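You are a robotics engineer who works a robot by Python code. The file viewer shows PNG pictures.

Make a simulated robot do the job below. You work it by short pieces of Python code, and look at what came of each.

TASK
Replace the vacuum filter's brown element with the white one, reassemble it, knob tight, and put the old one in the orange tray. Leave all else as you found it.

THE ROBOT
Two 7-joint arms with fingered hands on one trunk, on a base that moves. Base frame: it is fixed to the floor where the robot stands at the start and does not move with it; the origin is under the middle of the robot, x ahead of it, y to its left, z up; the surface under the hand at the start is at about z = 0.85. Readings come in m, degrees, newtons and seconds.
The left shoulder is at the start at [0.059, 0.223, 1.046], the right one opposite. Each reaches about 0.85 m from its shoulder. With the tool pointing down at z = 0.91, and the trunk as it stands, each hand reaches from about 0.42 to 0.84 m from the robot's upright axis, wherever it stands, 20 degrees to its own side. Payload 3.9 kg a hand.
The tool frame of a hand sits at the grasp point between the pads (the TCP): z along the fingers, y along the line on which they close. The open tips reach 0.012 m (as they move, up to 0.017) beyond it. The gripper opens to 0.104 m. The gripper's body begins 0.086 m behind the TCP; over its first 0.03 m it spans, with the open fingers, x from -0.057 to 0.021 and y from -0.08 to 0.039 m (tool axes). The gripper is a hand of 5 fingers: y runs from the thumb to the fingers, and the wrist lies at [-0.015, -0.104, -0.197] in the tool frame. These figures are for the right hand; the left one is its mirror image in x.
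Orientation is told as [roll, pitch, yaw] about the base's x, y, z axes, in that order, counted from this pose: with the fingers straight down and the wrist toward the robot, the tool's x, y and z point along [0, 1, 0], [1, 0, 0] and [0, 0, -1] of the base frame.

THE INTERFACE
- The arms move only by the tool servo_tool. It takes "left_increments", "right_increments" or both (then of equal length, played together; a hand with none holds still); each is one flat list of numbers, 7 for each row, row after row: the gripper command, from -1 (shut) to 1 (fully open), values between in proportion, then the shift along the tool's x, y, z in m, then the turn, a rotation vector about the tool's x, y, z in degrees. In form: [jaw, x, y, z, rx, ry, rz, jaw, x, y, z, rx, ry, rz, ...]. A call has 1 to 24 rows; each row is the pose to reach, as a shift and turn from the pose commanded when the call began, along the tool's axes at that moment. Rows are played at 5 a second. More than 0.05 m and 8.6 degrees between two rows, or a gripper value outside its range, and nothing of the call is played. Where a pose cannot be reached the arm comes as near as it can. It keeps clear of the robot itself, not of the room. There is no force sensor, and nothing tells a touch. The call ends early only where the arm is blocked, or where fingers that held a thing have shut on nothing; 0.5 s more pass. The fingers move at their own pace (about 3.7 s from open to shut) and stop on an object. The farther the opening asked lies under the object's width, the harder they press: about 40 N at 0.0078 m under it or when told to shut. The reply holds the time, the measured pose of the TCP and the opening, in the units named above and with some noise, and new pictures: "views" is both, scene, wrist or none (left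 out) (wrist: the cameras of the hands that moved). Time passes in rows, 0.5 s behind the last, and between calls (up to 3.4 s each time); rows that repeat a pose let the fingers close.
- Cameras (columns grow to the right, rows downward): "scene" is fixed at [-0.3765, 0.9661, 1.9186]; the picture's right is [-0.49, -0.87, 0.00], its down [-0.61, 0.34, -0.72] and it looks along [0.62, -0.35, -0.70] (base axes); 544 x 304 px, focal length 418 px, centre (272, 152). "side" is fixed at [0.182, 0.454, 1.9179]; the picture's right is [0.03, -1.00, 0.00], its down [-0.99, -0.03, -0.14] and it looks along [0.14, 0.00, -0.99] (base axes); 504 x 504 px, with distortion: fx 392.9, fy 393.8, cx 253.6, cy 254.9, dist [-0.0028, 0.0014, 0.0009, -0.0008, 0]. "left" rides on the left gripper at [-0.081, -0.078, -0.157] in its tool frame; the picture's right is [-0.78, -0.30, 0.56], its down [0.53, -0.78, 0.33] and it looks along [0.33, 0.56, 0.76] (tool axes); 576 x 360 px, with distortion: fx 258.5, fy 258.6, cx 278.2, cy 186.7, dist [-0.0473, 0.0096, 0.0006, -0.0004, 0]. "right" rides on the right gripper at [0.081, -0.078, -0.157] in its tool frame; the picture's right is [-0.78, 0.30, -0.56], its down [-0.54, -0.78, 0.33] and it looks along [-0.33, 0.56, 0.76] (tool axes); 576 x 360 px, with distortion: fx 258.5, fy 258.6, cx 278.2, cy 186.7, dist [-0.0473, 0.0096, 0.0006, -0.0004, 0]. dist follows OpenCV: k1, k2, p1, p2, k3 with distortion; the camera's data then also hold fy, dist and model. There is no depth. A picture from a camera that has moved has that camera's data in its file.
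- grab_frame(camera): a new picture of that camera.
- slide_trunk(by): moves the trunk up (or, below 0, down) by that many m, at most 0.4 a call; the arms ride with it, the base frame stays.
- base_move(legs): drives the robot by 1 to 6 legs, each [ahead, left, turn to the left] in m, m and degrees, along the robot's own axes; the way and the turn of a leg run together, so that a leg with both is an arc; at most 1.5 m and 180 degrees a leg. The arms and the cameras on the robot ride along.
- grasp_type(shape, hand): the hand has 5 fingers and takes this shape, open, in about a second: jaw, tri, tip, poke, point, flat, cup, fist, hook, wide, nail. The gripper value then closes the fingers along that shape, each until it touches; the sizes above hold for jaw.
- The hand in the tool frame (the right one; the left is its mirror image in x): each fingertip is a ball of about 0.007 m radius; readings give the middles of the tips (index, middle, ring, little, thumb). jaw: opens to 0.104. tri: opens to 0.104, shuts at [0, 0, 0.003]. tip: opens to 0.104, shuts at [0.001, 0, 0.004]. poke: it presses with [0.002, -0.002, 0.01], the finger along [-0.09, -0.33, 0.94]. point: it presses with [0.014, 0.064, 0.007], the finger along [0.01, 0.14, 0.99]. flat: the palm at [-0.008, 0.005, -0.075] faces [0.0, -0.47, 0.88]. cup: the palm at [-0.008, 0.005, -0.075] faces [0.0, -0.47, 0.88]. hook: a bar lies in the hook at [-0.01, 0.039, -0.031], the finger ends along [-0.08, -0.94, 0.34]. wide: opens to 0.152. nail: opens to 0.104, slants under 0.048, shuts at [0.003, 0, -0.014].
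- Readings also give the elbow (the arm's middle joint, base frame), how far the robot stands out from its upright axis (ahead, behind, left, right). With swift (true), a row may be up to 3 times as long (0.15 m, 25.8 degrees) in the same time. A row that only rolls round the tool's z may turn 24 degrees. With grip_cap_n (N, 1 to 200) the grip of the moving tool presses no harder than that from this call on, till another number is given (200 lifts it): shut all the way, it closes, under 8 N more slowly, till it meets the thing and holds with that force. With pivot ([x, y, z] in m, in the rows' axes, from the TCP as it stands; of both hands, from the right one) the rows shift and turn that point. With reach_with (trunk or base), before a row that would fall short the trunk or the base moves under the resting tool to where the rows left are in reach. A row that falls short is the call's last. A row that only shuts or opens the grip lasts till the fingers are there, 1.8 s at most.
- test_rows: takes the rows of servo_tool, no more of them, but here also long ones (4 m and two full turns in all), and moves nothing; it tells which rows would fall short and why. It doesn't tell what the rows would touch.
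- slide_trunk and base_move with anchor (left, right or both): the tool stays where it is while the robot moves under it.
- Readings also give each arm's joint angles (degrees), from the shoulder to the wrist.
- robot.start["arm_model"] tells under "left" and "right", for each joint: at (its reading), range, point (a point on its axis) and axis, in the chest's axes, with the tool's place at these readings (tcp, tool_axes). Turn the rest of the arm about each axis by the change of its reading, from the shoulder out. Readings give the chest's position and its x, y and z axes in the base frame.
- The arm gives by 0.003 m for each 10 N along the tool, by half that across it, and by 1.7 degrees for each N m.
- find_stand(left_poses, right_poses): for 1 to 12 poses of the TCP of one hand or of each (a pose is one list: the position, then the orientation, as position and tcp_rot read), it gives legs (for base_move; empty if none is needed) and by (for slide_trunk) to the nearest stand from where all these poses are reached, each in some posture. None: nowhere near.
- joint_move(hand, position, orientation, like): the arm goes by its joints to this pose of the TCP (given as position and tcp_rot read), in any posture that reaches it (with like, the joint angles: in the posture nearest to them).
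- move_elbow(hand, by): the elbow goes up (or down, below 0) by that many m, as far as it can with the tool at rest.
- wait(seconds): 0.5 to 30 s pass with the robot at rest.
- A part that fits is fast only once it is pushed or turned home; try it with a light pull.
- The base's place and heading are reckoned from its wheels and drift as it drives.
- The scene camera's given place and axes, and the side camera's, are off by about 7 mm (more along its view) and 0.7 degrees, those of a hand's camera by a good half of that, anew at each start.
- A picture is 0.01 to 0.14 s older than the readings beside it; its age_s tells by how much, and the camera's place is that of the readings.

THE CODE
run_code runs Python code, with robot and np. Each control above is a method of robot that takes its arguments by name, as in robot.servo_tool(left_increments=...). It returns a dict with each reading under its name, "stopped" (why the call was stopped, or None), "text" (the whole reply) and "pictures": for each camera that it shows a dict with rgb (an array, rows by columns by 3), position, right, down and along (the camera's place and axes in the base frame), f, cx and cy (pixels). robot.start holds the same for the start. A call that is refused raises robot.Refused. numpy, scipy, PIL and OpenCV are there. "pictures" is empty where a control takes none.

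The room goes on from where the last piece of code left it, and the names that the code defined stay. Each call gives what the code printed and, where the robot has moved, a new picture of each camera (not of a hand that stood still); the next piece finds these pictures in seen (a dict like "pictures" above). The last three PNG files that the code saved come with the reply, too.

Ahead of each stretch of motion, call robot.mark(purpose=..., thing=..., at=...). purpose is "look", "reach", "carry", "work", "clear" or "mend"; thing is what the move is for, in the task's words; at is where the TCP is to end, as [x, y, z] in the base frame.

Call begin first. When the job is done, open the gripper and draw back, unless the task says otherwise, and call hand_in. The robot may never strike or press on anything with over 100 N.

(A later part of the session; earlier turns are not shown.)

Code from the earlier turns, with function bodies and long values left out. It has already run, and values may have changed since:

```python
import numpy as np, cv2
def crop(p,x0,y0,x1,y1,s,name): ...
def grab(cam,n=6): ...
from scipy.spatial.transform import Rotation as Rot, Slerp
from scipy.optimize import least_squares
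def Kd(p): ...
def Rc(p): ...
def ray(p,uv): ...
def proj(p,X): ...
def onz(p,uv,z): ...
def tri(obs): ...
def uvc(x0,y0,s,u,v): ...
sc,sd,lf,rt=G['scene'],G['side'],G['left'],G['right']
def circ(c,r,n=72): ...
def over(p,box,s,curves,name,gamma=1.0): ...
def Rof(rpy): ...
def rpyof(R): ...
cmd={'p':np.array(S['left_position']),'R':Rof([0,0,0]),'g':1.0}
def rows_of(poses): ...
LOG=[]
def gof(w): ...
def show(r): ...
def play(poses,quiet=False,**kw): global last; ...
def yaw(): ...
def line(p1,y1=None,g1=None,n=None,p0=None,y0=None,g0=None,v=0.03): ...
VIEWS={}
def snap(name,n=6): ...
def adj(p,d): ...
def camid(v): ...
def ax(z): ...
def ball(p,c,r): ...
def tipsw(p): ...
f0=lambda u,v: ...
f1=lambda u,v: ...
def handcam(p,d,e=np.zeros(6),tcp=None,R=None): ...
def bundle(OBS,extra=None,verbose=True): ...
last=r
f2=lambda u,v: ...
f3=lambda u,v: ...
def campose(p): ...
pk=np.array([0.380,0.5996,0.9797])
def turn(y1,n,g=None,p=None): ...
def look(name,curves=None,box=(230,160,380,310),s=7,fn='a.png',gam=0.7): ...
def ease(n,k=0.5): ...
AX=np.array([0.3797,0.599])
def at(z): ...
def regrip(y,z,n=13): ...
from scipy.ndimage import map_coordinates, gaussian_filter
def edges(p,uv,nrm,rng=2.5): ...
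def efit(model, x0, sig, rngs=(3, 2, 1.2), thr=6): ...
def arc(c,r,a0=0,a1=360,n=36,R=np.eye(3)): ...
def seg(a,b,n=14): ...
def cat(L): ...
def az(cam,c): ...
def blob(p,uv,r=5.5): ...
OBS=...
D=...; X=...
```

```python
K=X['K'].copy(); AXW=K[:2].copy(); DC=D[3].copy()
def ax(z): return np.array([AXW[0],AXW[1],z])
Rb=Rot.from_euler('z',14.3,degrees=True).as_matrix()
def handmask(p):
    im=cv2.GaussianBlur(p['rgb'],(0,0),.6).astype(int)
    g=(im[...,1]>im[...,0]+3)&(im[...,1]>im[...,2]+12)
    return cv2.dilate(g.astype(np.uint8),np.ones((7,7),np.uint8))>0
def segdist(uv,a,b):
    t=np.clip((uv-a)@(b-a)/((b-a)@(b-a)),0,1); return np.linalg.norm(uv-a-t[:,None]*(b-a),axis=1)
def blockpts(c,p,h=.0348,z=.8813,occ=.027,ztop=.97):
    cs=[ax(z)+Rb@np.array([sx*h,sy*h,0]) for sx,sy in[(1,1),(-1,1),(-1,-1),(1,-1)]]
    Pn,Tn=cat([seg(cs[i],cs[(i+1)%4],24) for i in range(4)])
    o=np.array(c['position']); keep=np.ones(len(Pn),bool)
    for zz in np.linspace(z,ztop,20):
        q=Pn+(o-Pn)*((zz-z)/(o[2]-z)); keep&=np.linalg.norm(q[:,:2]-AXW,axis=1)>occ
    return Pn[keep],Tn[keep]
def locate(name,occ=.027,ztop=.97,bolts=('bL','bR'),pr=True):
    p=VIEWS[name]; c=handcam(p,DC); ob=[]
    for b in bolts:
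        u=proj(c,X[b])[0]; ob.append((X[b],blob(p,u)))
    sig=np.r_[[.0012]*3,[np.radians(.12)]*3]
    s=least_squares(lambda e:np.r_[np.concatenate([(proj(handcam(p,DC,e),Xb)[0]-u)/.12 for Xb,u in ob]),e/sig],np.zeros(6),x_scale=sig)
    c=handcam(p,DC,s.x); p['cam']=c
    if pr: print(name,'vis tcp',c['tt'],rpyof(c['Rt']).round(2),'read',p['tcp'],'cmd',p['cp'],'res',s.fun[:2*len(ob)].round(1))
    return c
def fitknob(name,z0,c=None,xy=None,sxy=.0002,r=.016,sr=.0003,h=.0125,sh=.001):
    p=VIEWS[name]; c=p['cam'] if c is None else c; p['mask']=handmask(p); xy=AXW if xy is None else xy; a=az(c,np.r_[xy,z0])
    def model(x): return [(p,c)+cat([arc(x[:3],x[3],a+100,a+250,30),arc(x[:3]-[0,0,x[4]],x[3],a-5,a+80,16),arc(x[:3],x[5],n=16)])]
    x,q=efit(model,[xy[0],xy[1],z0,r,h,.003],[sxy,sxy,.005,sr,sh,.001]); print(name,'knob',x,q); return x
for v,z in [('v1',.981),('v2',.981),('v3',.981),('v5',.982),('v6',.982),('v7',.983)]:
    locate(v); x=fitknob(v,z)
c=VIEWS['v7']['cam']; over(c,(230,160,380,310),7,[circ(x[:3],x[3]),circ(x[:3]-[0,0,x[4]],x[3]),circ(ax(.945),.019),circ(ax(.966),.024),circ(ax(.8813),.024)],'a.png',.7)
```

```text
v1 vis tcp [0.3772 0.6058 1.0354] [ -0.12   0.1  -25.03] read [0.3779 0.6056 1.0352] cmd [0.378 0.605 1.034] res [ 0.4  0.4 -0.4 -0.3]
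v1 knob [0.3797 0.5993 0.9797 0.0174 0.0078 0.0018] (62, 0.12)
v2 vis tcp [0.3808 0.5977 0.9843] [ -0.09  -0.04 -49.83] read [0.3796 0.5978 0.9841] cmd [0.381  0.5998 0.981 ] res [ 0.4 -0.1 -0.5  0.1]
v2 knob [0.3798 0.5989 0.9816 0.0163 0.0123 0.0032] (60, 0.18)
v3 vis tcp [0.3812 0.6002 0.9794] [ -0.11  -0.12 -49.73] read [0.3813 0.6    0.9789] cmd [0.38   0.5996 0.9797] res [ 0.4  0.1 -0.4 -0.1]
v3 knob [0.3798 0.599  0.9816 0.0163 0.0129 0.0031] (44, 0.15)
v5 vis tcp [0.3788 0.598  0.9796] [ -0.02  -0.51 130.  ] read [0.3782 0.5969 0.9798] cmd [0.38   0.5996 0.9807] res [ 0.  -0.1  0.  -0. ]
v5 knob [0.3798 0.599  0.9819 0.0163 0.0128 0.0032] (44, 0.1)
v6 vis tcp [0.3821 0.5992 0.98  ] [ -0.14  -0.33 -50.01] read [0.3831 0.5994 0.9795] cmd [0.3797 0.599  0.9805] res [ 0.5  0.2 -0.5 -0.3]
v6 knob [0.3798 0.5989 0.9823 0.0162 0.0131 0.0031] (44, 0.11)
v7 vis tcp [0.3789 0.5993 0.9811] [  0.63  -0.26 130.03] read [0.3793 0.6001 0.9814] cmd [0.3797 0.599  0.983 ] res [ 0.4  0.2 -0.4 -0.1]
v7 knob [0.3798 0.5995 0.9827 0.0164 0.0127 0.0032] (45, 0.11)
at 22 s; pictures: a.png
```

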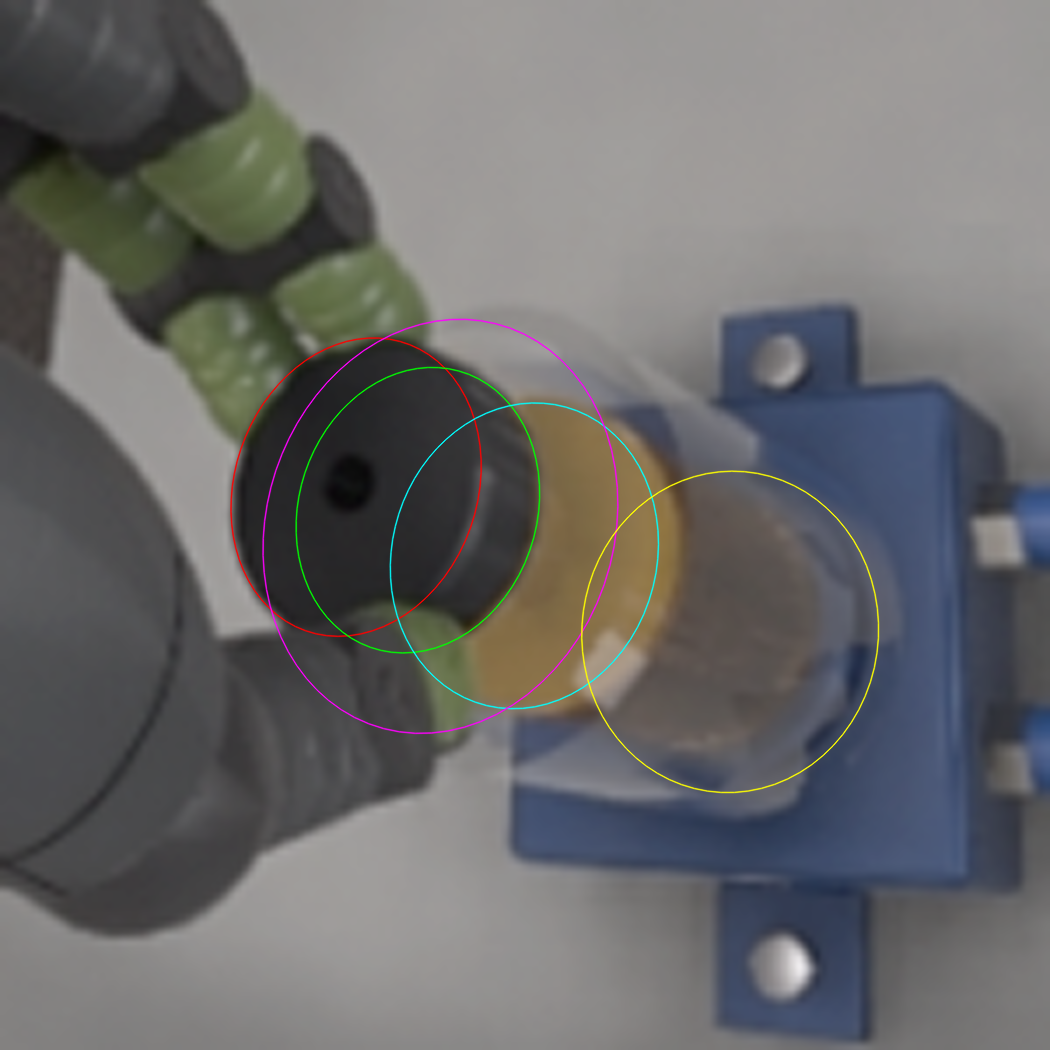

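```python
OFF=np.array([-0.0012,-0.0006,0])
def kp(y,z): R=Rof([0,0,y]); return at(z)-R@OFF,R
def kturn(y1,z1,n,g):
    y0=yaw(); z0=cmd['p'][2]; d0=cmd['p']-kp(y0,z0)[0]; out=[]
    for s in ease(n):
        p,R=kp(y0+(y1-y0)*s,z0+(z1-z0)*s); out.append((g,p+d0*(1-s),R))
    return out
def regrip(y,z,n=13,**kw):
    go=gof(.045); ps=[(go,cmd['p'],cmd['R'])]+kturn(y,z,n,go); ps+=[(-1,ps[-1][1],ps[-1][2])]
    return play(ps,**kw)
def stroke(z,tag,pull=.0035):
    regrip(-50,z); snap(tag+'a'); locate(tag+'a'); fitknob(tag+'a',z+.002)
    play(kturn(130,z+pull,15,-1)); look(tag+'b'); locate(tag+'b'); fitknob(tag+'b',z+.003)
stroke(0.981,'s3')
```

```text
stopped None t 28.4 pos [0.384, 0.6005, 0.9798] rot [-0.3, 0.2, -50.1] open 0.0237
  cmd [0.381  0.5993 0.981 ] [  0.   0. -50.] err mm [ 2.9951  1.1883 -1.2   ]
  tips [[-0.0087, 0.0183, 0.0039], [0.0093, 0.0159, 0.0025], [0.0256, -0.0065, -0.0623], [0.0357, -0.0074, -0.0669], [0.0014, -0.0234, 0.0026]] 
  q [65.7, 86.2, -23.8, 65.3, 110.2, -104.5, -62.5] elbow [0.0931, 0.5494, 1.0461]
s3a vis tcp [0.3838 0.5998 0.9801] [ -0.32   0.17 -50.05] read [0.384  0.6005 0.9798] cmd [0.381  0.5993 0.981 ] res [ 0.3  0.1 -0.3 -0.1]
s3a knob [0.3798 0.5988 0.9826 0.0162 0.0127 0.0031] (37, 0.19)
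stopped None t 31.9 pos [0.3766, 0.598, 0.9814] rot [0.4, -0.4, 130.1] open 0.0209
  cmd [0.3784 0.5987 0.9845] [  0.   0. 130.] err mm [-1.7951 -0.6883 -3.1   ]
  tips [[-0.0086, 0.0186, 0.0042], [0.0091, 0.0168, 0.0035], [0.0253, -0.0039, -0.0656], [0.0369, -0.0046, -0.0705], [0.0014, -0.0208, 0.0021]] 
  q [-7.2, 133.9, -4.4, 86.0, 105.6, -95.1, 127.1] elbow [0.1462, 0.4584, 1.2583]
s3b vis tcp [0.3765 0.5975 0.9811] [  0.45  -0.31 129.87] read [0.3766 0.598  0.9814] cmd [0.3784 0.5987 0.9845] res [ 1.4  0.1 -1.3 -0. ]
s3b knob [0.3798 0.599  0.9835 0.0162 0.0128 0.0031] (43, 0.12)
at 32 s; pictures: scene, side, a.png
```

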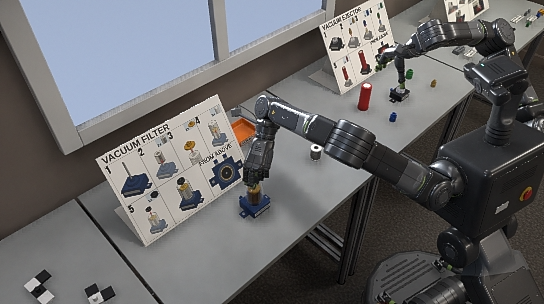

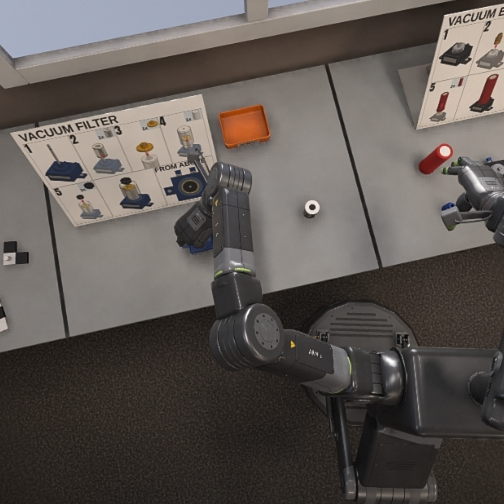

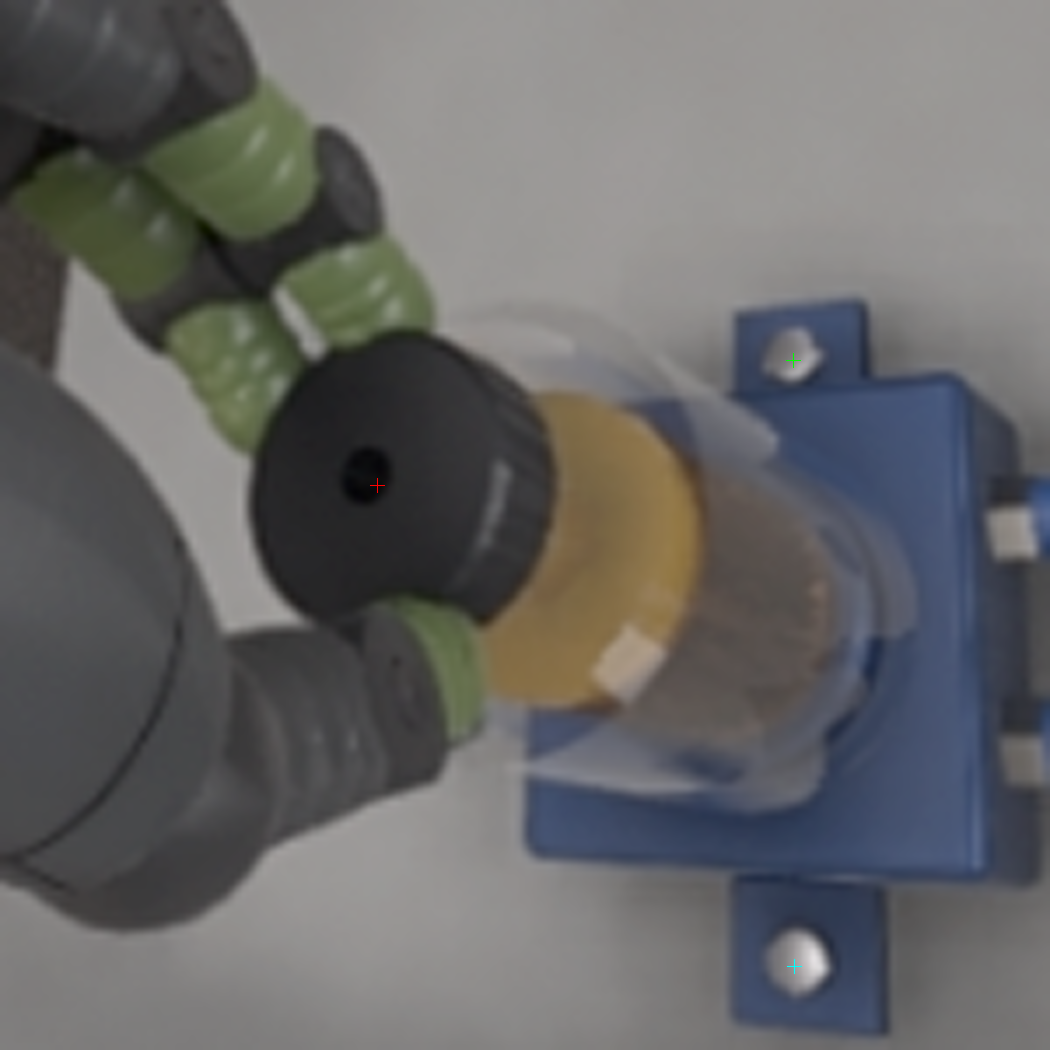

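```python
def cmdoff(n=5):
    ds=[];tp=np.array(last['left_fingertips'])
    for i in range(n):
        d=np.ones(3)*.001*i/n
        t=robot.test_rows(left_increments=rows_of([(cmd['g'],cmd['p']+d,cmd['R'])]))
        ds.append(np.array(t['left fingertips at the last pose, as now bent (base frame)'])-(cmd['p']+d+tp@cmd['R'].T))
    return np.mean(ds,0)
o=cmdoff(); print(o*1000,o.mean(0)*1000)
for c,r in LOG: print(c['p'],round(rpyof(c['R'])[2]),(np.array(r['left_position'])-c['p'])*1000,r['chest position'],r['right_position'])
```

```text
[[ 1.7728  1.3353 -0.7   ]
 [ 1.7748  0.8915 -1.4   ]
 [ 2.079   0.7618 -0.5   ]
 [ 2.1151  0.3544 -1.4   ]
 [ 2.3074  0.7453 -0.8   ]] [ 2.0098  0.8177 -0.96  ]
[0.378 0.605 1.034] -25 [-0.1  0.6  1.2] [0.0203, 0.0027, 1.0529] [0.4327, 0.0582, 1.1316]
[0.381  0.5998 0.981 ] -50 [-1.4 -2.   3.1] [0.0207, 0.0028, 1.0529] [0.4334, 0.0583, 1.1324]
[0.38   0.5996 0.9797] -50 [ 1.3  0.4 -0.8] [0.0207, 0.0031, 1.0529] [0.4335, 0.0585, 1.1323]
[0.38   0.5996 0.9797] 40 [-0.8  0.9 -0.8] [0.0202, 0.0028, 1.0523] [0.4314, 0.0587, 1.1314]
[0.38   0.5996 0.9807] 130 [-1.8 -2.7 -0.9] [0.0213, 0.0007, 1.0523] [0.4315, 0.0587, 1.1314]
[0.3797 0.599  0.9805] -50 [ 3.4  0.4 -1. ] [0.0206, 0.0031, 1.0512] [0.4322, 0.0579, 1.1315]
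[0.3797 0.599  0.983 ] 130 [-0.4  1.1 -1.6] [0.0202, 0.0036, 1.0531] [0.4319, 0.058, 1.1316]
[0.381  0.5993 0.981 ] -50 [ 2.9951  1.1883 -1.2   ] [0.0202, 0.0043, 1.0532] [0.4324, 0.0582, 1.1313]
[0.3784 0.5987 0.9845] 130 [-1.7951 -0.6883 -3.1   ] [0.0208, 0.0012, 1.0526] [0.4332, 0.0577, 1.132]
at 32 s; pictures: scene, side
```

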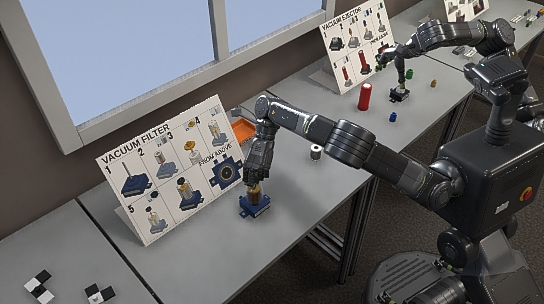

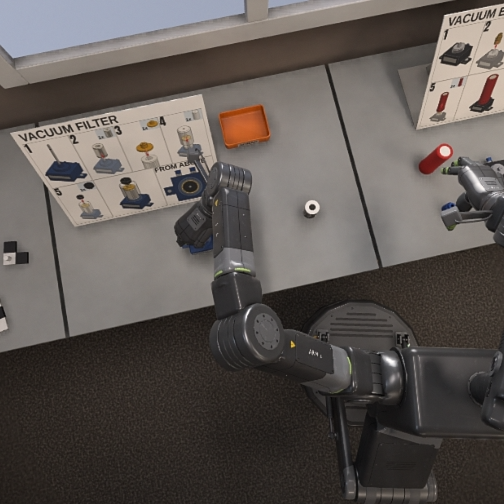

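```python
cmd['p']=cmd['p']+[.002,.0006,-.001]; OFF=np.zeros(3); AX=AXW.copy()
stroke(0.9805,'s4',pull=.003)
```

```text
stopped None t 37.6 pos [0.3784, 0.5988, 0.9798] rot [-0.2, -0.2, -49.7] open 0.0244
  cmd [0.3798 0.5989 0.9805] [  0.   0. -50.] err mm [-1.3731 -0.1122 -0.7   ]
  tips [[-0.0081, 0.0188, 0.0038], [0.0108, 0.02, 0.0041], [0.0251, -0.0074, -0.0606], [0.0362, -0.0077, -0.0673], [-0.0021, -0.0213, 0.0034]] 
  q [65.4, 88.6, -26.6, 66.6, 113.5, -102.2, -62.8] elbow [0.0856, 0.5484, 1.0519]
s4a vis tcp [0.3789 0.5989 0.9801] [ -0.21  -0.24 -49.59] read [0.3784 0.5988 0.9798] cmd [0.3798 0.5989 0.9805] res [ 0.6  0.  -0.7 -0. ]
s4a knob [0.3798 0.5989 0.9831 0.0162 0.0129 0.0031] (46, 0.16)
stopped None t 41.1 pos [0.3818, 0.5997, 0.9814] rot [0.1, -0.1, 130.2] open 0.022
  cmd [0.3798 0.5989 0.9835] [  0.   0. 130.] err mm [ 2.0269  0.7878 -2.1   ]
  tips [[-0.0091, 0.019, 0.0036], [0.0096, 0.0187, 0.0043], [0.0249, -0.0042, -0.0666], [0.0368, -0.0063, -0.0707], [-0.0021, -0.0213, 0.0034]] 
  q [-7.1, 134.9, -5.2, 85.9, 106.6, -94.1, 127.1] elbow [0.1478, 0.4551, 1.2616]
s4b vis tcp [0.3804 0.5997 0.9813] [  0.16  -0.05 130.02] read [0.3818 0.5997 0.9814] cmd [0.3798 0.5989 0.9835] res [ 1.   0.2 -1.  -0.2]
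s4b knob [0.3798 0.5996 0.9838 0.0162 0.0131 0.0032] (45, 0.11)
at 41 s; pictures: scene, left, side, a.png
```

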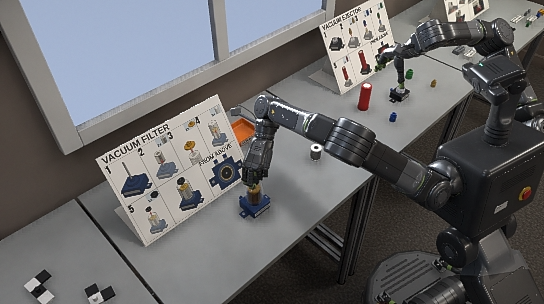

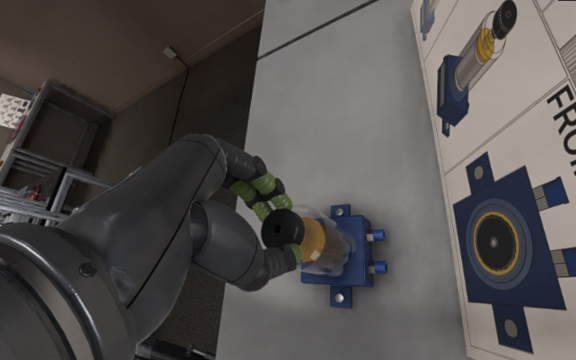

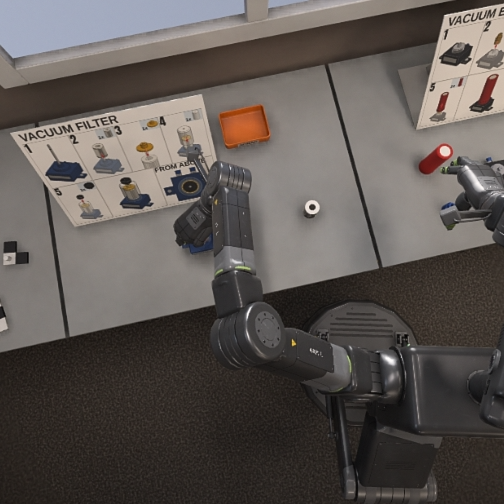

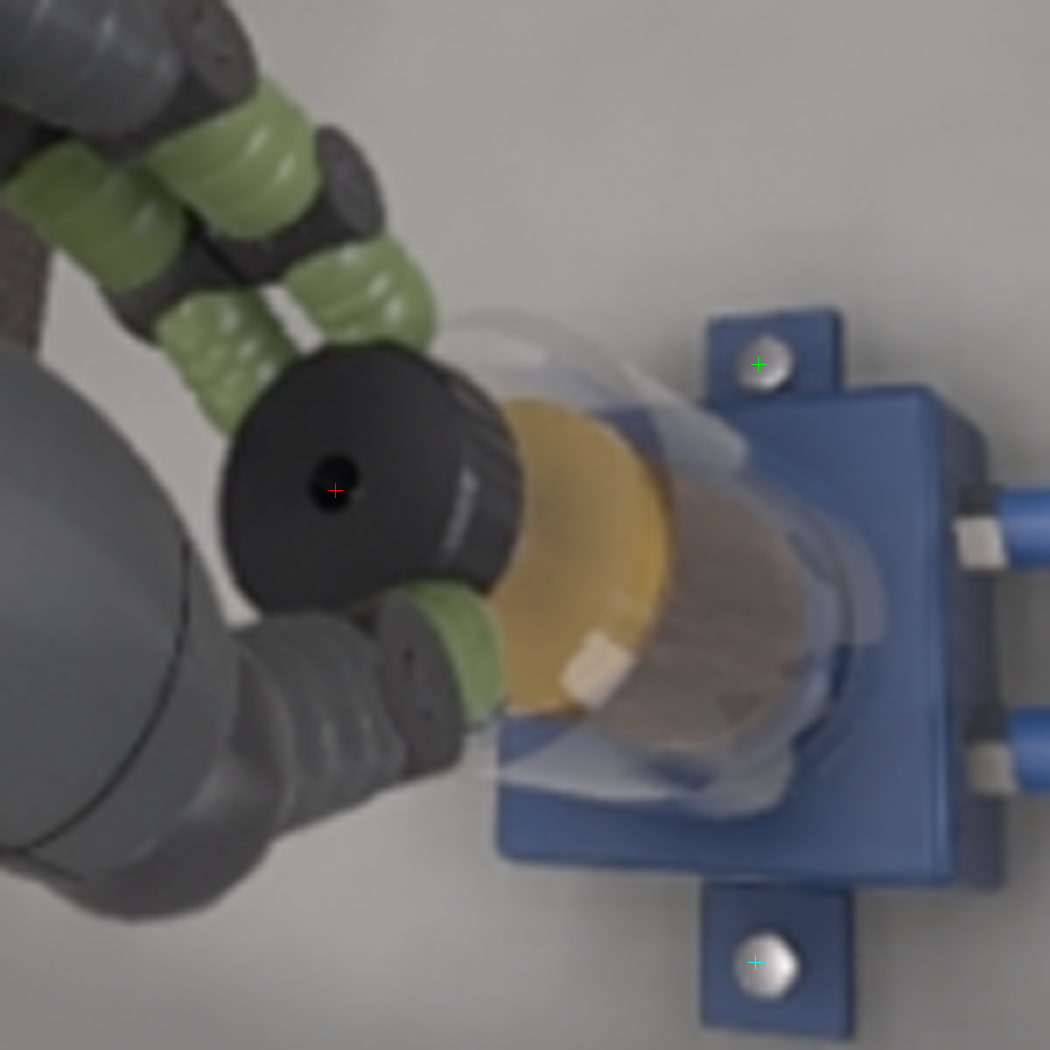

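```python
OFF=np.array([-.0005,0,0])
stroke(0.9812,'s5',pull=.003)
```

```text
stopped None t 46.8 pos [0.3806, 0.5991, 0.9817] rot [-0.2, -0.2, -50.0] open 0.022
  cmd [0.3802 0.5992 0.9812] [  0.   0. -50.] err mm [ 0.4438 -0.1336  0.5   ]
  tips [[-0.0091, 0.019, 0.0036], [0.0087, 0.0195, 0.0035], [0.0249, -0.0062, -0.0621], [0.0356, -0.0069, -0.0672], [-0.0021, -0.0213, 0.0034]] 
  q [64.9, 87.6, -24.4, 66.0, 112.1, -103.5, -62.7] elbow [0.0886, 0.5523, 1.0486]
s5a vis tcp [0.3801 0.5997 0.9808] [ -0.22  -0.22 -49.87] read [0.3806 0.5991 0.9817] cmd [0.3802 0.5992 0.9812] res [ 0.8 -0.1 -0.8  0.2]
s5a knob [0.3798 0.599  0.9833 0.0163 0.0126 0.0031] (45, 0.12)
stopped None t 50.3 pos [0.3803, 0.5987, 0.9818] rot [0.1, 0.2, 130.2] open 0.0215
  cmd [0.3794 0.5986 0.9842] [  0.   0. 130.] err mm [ 0.9099  0.1092 -2.4   ]
  tips [[-0.0084, 0.0178, 0.0041], [0.0088, 0.0189, 0.0045], [0.026, -0.0049, -0.0661], [0.037, -0.0066, -0.0702], [0.0001, -0.0219, 0.0034]] 
  q [-6.7, 134.3, -4.9, 85.8, 106.2, -94.6, 126.9] elbow [0.1426, 0.4592, 1.258]
s5b vis tcp [0.3796 0.5996 0.9822] [  0.14   0.26 129.96] read [0.3803 0.5987 0.9818] cmd [0.3794 0.5986 0.9842] res [ 1.5 -0.1 -1.4 -0. ]
s5b knob [0.3798 0.5996 0.9842 0.0163 0.0129 0.0032] (46, 0.14)
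at 50 s; pictures: scene, side, a.png
```

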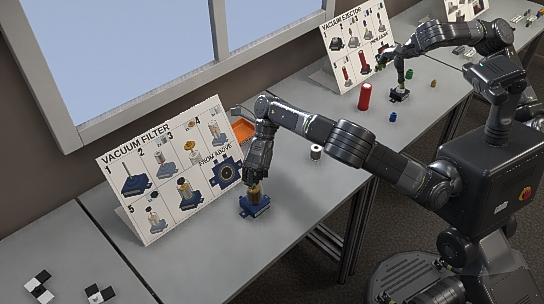

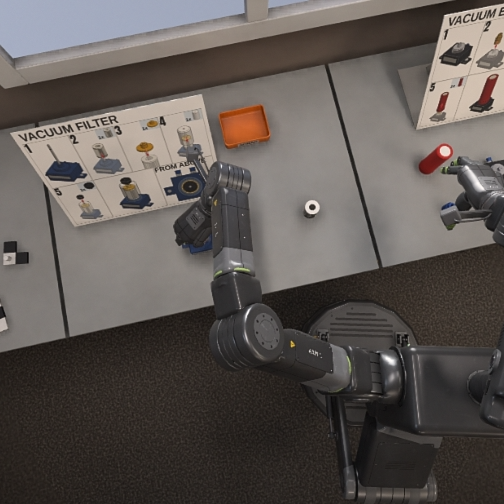

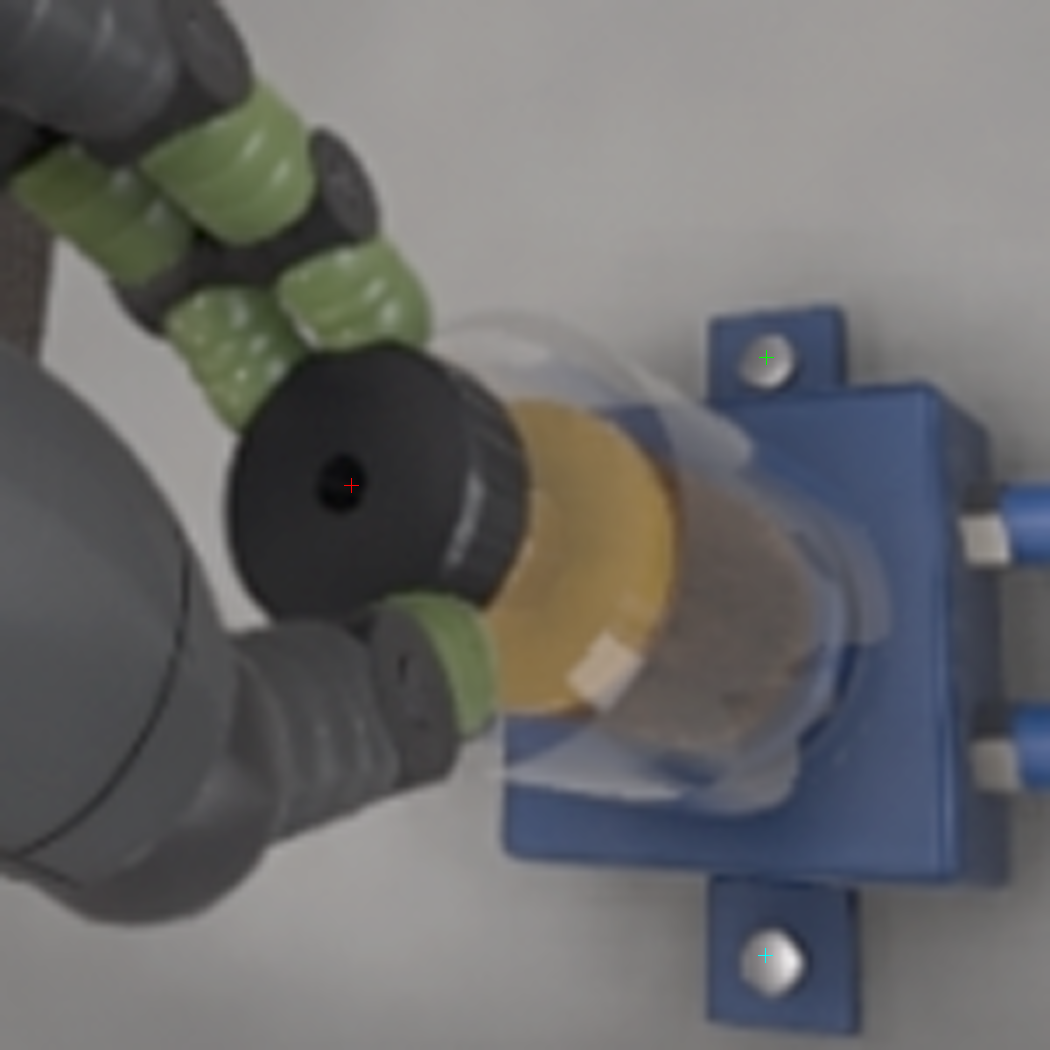

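```python
stroke(0.9817,'s6',pull=.003)
```

```text
stopped None t 56.1 pos [0.3796, 0.5982, 0.9816] rot [-0.2, -0.2, -50.0] open 0.0241
  cmd [0.3802 0.5992 0.9817] [  0.   0. -50.] err mm [-0.5562 -1.0336 -0.1   ]
  tips [[-0.0084, 0.0178, 0.0041], [0.0083, 0.019, 0.0044], [0.0255, -0.0074, -0.0606], [0.0355, -0.0084, -0.0666], [-0.0006, -0.0224, 0.0023]] 
  q [64.9, 88.1, -25.1, 66.4, 112.8, -102.9, -62.6] elbow [0.0864, 0.5503, 1.048]
s6a vis tcp [0.3796 0.5985 0.9816] [ -0.23  -0.26 -49.83] read [0.3796 0.5982 0.9816] cmd [0.3802 0.5992 0.9817] res [ 1.   0.  -1.1  0. ]
s6a knob [0.3798 0.599  0.9841 0.0162 0.0129 0.0031] (46, 0.12)
stopped None t 59.5 pos [0.3798, 0.5988, 0.9825] rot [-0.1, 0.1, 129.9] open 0.0209
  cmd [0.3794 0.5986 0.9847] [  0.   0. 130.] err mm [ 0.4099  0.2092 -2.2   ]
  tips [[-0.0099, 0.0182, 0.004], [0.0083, 0.019, 0.0044], [0.0253, -0.0031, -0.0662], [0.0371, -0.0047, -0.0712], [0.001, -0.0207, 0.0031]] 
  q [-6.5, 134.1, -4.9, 86.1, 105.7, -94.4, 127.0] elbow [0.1428, 0.4612, 1.2549]
s6b vis tcp [0.3798 0.6001 0.9829] [ -0.06   0.2  129.55] read [0.3798 0.5988 0.9825] cmd [0.3794 0.5986 0.9847] res [ 2.2 -0.2 -2.   0. ]
s6b knob [0.3798 0.6001 0.9849 0.0163 0.0129 0.0032] (45, 0.1)
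at 59 s; pictures: scene, side, a.png
```

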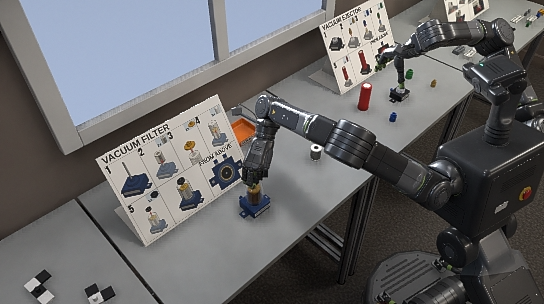

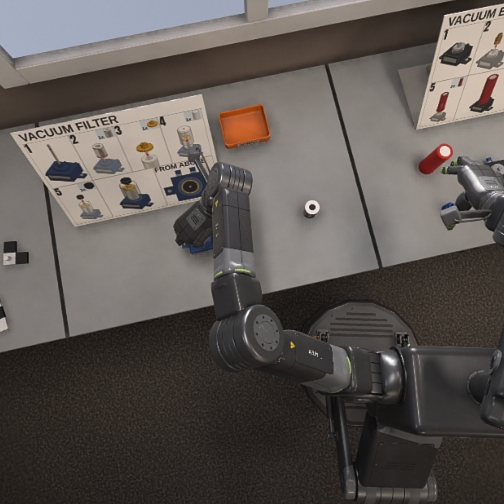

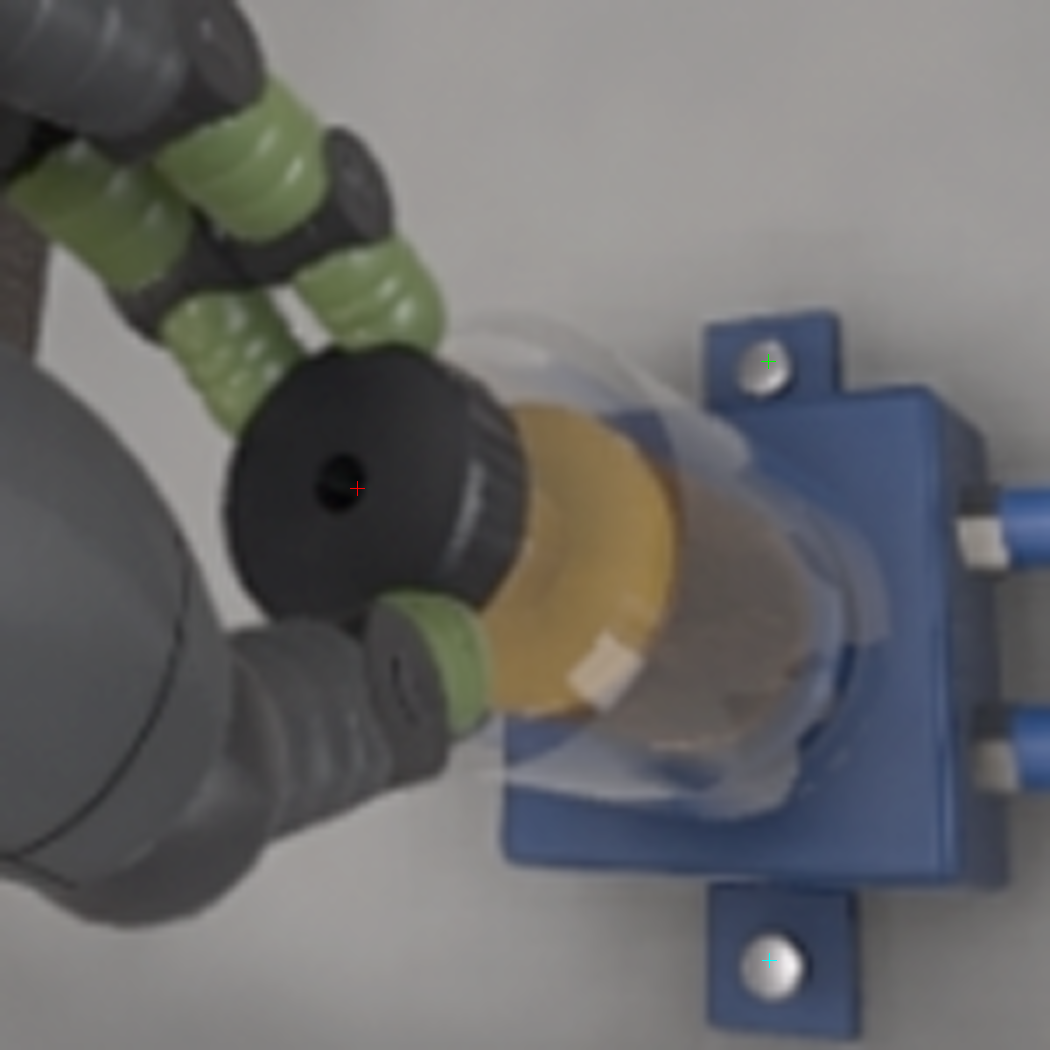

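```python
sdn=grab('side',6); scn=grab('scene',6)
def shift(a,b,box):
    x0,y0,x1,y1=box; A_=cv2.cvtColor(a['rgb'],cv2.COLOR_RGB2GRAY).astype(np.float32); B_=cv2.cvtColor(b['rgb'],cv2.COLOR_RGB2GRAY).astype(np.float32)
    M=np.array([[1,0,x0],[0,1,y0]],np.float32)
    cc,M=cv2.findTransformECC(A_[y0:y1,x0:x1],B_,M,cv2.MOTION_EUCLIDEAN,(3,100,1e-6),None,1)
    c=np.array([(x1-x0)/2,(y1-y0)/2,1]); return round(cc,3),M@c-c[:2]-[x0,y0],round(float(np.degrees(np.arctan2(M[1,0],M[0,0]))),2)
print('robot base',shift(sd,sdn,(335,298,420,335)))
print('right hand',shift(sd,sdn,(440,175,504,235)))
print('filter',shift(sc,scn,(235,202,275,222)))
print(last['robot x, y, heading'])
```

```text
robot base (0.989, array([-0.0436, -0.1029]), -0.01)
right hand (0.99, array([-0.3997, -0.7615]), -0.18)
filter (0.984, array([0.0163, 0.0036]), 0.07)
[0.0017, -0.0051, 0.0]
at 59 s; pictures: none, as the robot has not moved
```

```python
stroke(0.9822,'s7',pull=.003)
```

```text
stopped None t 65.2 pos [0.3793, 0.599, 0.982] rot [-0.1, -0.2, -49.9] open 0.0236
  cmd [0.3802 0.5992 0.9822] [  0.   0. -50.] err mm [-0.8562 -0.2336 -0.2   ]
  tips [[-0.0089, 0.019, 0.0038], [0.0083, 0.019, 0.0044], [0.025, -0.0059, -0.0599], [0.036, -0.0076, -0.0658], [0.0, -0.0211, 0.0034]] 
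  q [65.7, 87.9, -25.4, 66.0, 112.4, -103.3, -62.6] elbow [0.0844, 0.5509, 1.0495]
s7a vis tcp [0.3794 0.5998 0.9816] [ -0.12  -0.25 -49.71] read [0.3793 0.599  0.982 ] cmd [0.3802 0.5992 0.9822] res [ 1.1 -0.1 -1.2  0.2]
s7a knob [0.3798 0.5988 0.9843 0.0163 0.0128 0.0031] (45, 0.11)
stopped None t 68.6 pos [0.3798, 0.5998, 0.9836] rot [-0.1, -0.2, 129.7] open 0.0216
  cmd [0.3794 0.5986 0.9852] [  0.   0. 130.] err mm [ 0.4099  1.2092 -1.6   ]
  tips [[-0.0106, 0.0184, 0.004], [0.0084, 0.0184, 0.0027], [0.025, -0.0053, -0.0663], [0.0367, -0.0061, -0.0706], [-0.001, -0.0214, 0.003]] 
  q [-6.6, 134.9, -5.5, 86.5, 106.3, -93.8, 127.0] elbow [0.14, 0.4585, 1.2619]
s7b vis tcp [0.3788 0.5986 0.9832] [  0.03   0.01 129.12] read [0.3798 0.5998 0.9836] cmd [0.3794 0.5986 0.9852] res [ 3.6  0.2 -3.3 -0.1]
s7b knob [0.3798 0.5999 0.9857 0.0162 0.0128 0.0032] (45, 0.11)
at 69 s; pictures: scene, side, a.png
```

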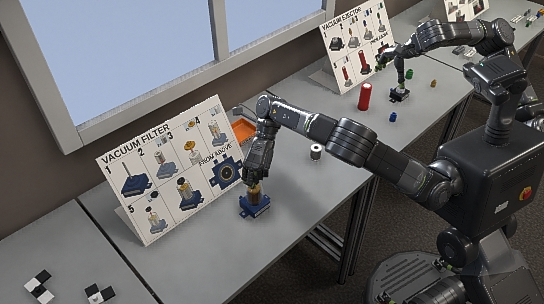

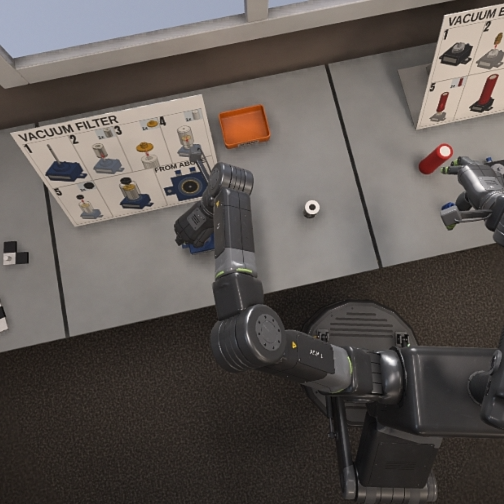

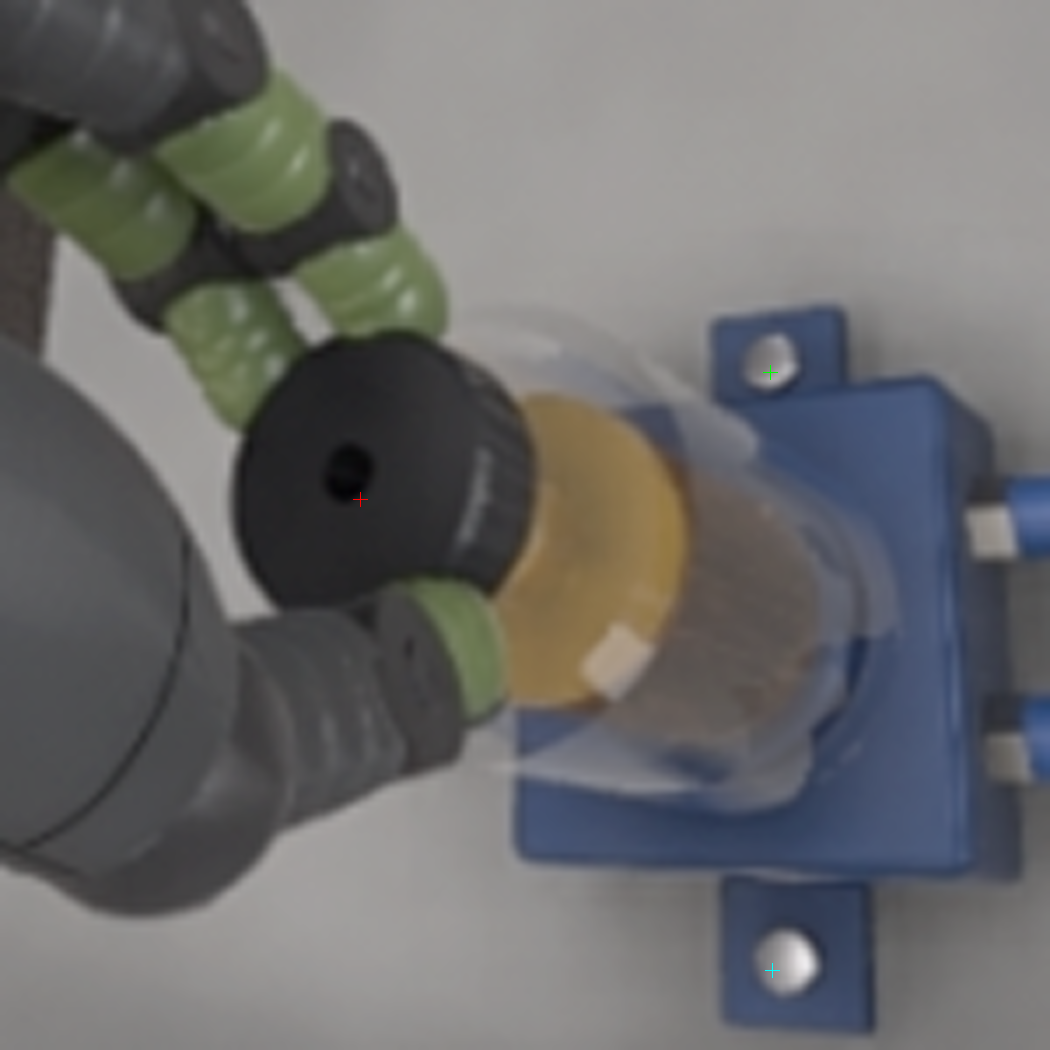

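```python
print('filter',shift(sc,grab('scene',3),(235,202,275,222)))
stroke(0.9827,'s8',pull=.0035)
```

```text
filter (0.984, array([0.0092, 0.0054]), 0.08)
stopped None t 74.3 pos [0.3793, 0.5993, 0.9827] rot [-0.3, -0.1, -49.9] open 0.0217
  cmd [0.3802 0.5992 0.9827] [  0.   0. -50.] err mm [-0.8562  0.0664  0.    ]
  tips [[-0.0092, 0.0191, 0.0042], [0.009, 0.0197, 0.0033], [0.0239, -0.0074, -0.0609], [0.0361, -0.0076, -0.0673], [-0.0008, -0.0201, 0.003]] 
  q [65.3, 87.5, -24.4, 66.1, 111.7, -103.9, -62.5] elbow [0.0858, 0.5509, 1.0473]
s8a vis tcp [0.3793 0.5997 0.9821] [ -0.3   -0.1  -49.87] read [0.3793 0.5993 0.9827] cmd [0.3802 0.5992 0.9827] res [ 0.2 -0.1 -0.1  0.2]
s8a knob [0.3798 0.5991 0.985  0.0162 0.013  0.0031] (45, 0.13)
stopped None t 77.8 pos [0.3817, 0.5997, 0.9837] rot [0.1, 0.1, 130.1] open 0.0204
  cmd [0.3794 0.5986 0.9862] [  0.   0. 130.] err mm [ 2.3099  1.1092 -2.5   ]
  tips [[-0.0103, 0.0183, 0.0041], [0.01, 0.0192, 0.0044], [0.0249, -0.0037, -0.0658], [0.0368, -0.0058, -0.0707], [-0.0008, -0.0201, 0.003]] 
  q [-6.6, 134.0, -4.4, 85.8, 105.7, -95.0, 126.9] elbow [0.144, 0.4618, 1.2575]
s8b vis tcp [0.3798 0.5994 0.984 ] [  0.2    0.2  129.76] read [0.3817 0.5997 0.9837] cmd [0.3794 0.5986 0.9862] res [ 2.1  0.1 -2.  -0.1]
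s8b knob [0.3798 0.5997 0.9862 0.0162 0.0133 0.0032] (45, 0.12)
at 78 s; pictures: scene, side, a.png
```

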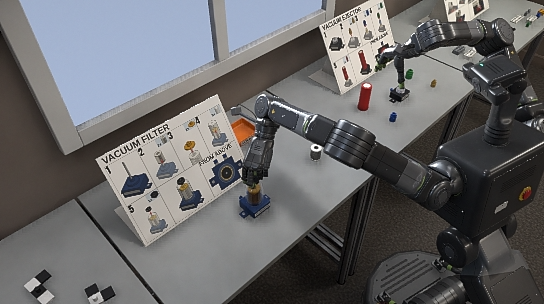

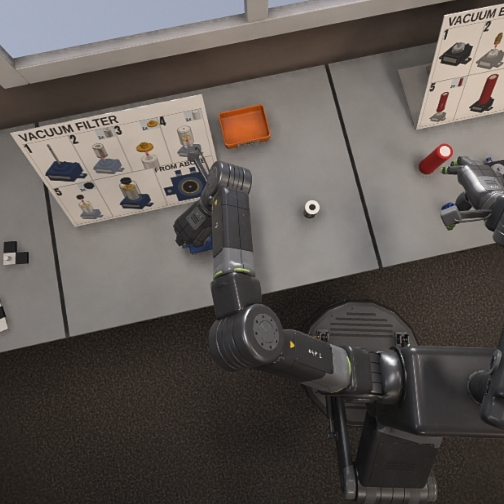

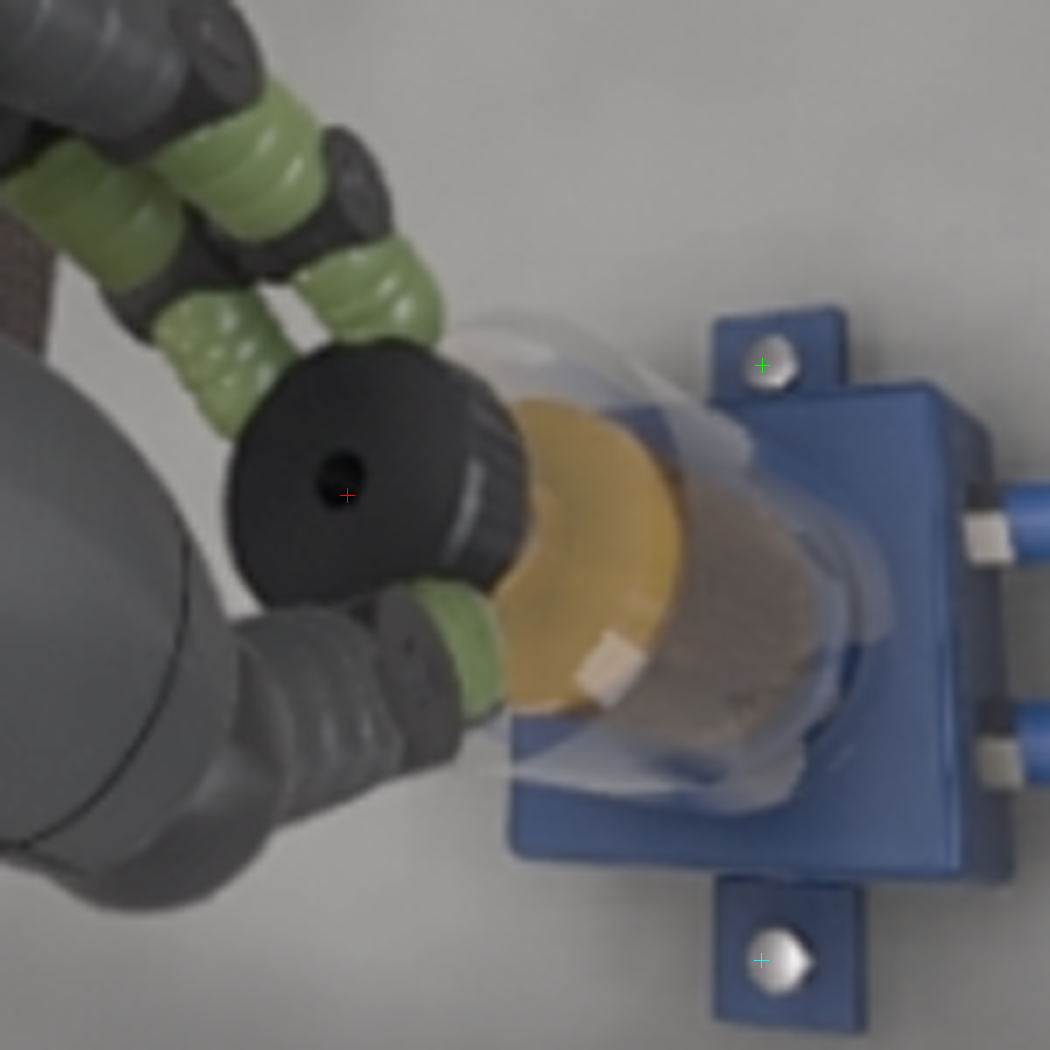

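```python
def stroke(z,tag,pull=.0035):
    regrip(-50,z,quiet=True); snap(tag+'a',3); locate(tag+'a'); ka=fitknob(tag+'a',z+.002)
    r=play(kturn(130,z+pull,15,-1),quiet=True); look(tag+'b'); locate(tag+'b'); kb=fitknob(tag+'b',z+.004)
    print(tag,'rise',kb[2]-ka[2],'zerr',r['left_position'][2]-cmd['p'][2],'open',r['left_opening'])
    return kb[2]-ka[2],r['left_position'][2]-cmd['p'][2]
NS=8
for i in range(3):
    NS+=1; rise,ze=stroke(0.9827+.0005*(NS-8),'s%d'%NS)
    if rise>.002 or ze>-.0012: break
```

```text
s9a vis tcp [0.38   0.5993 0.9827] [ -0.22  -0.32 -49.89] read [0.3805 0.5986 0.9827] cmd [0.3802 0.5992 0.9832] res [ 0.6  0.1 -0.6 -0. ]
s9a knob [0.3798 0.5989 0.9857 0.0162 0.0133 0.0031] (45, 0.1)
s9b vis tcp [0.3788 0.5987 0.9871] [  0.03  -0.09 130.2 ] read [0.3799 0.5994 0.988 ] cmd [0.3794 0.5986 0.9867] res [-0.   0.4 -0.  -0.3]
s9b knob [0.3798 0.5989 0.991  0.0161 0.013  0.0031] (43, 0.14)
s9 rise 0.005271361683181874 zerr 0.0013000000000000789 open 0.0211
at 87 s; pictures: scene, left, side, a.png
```

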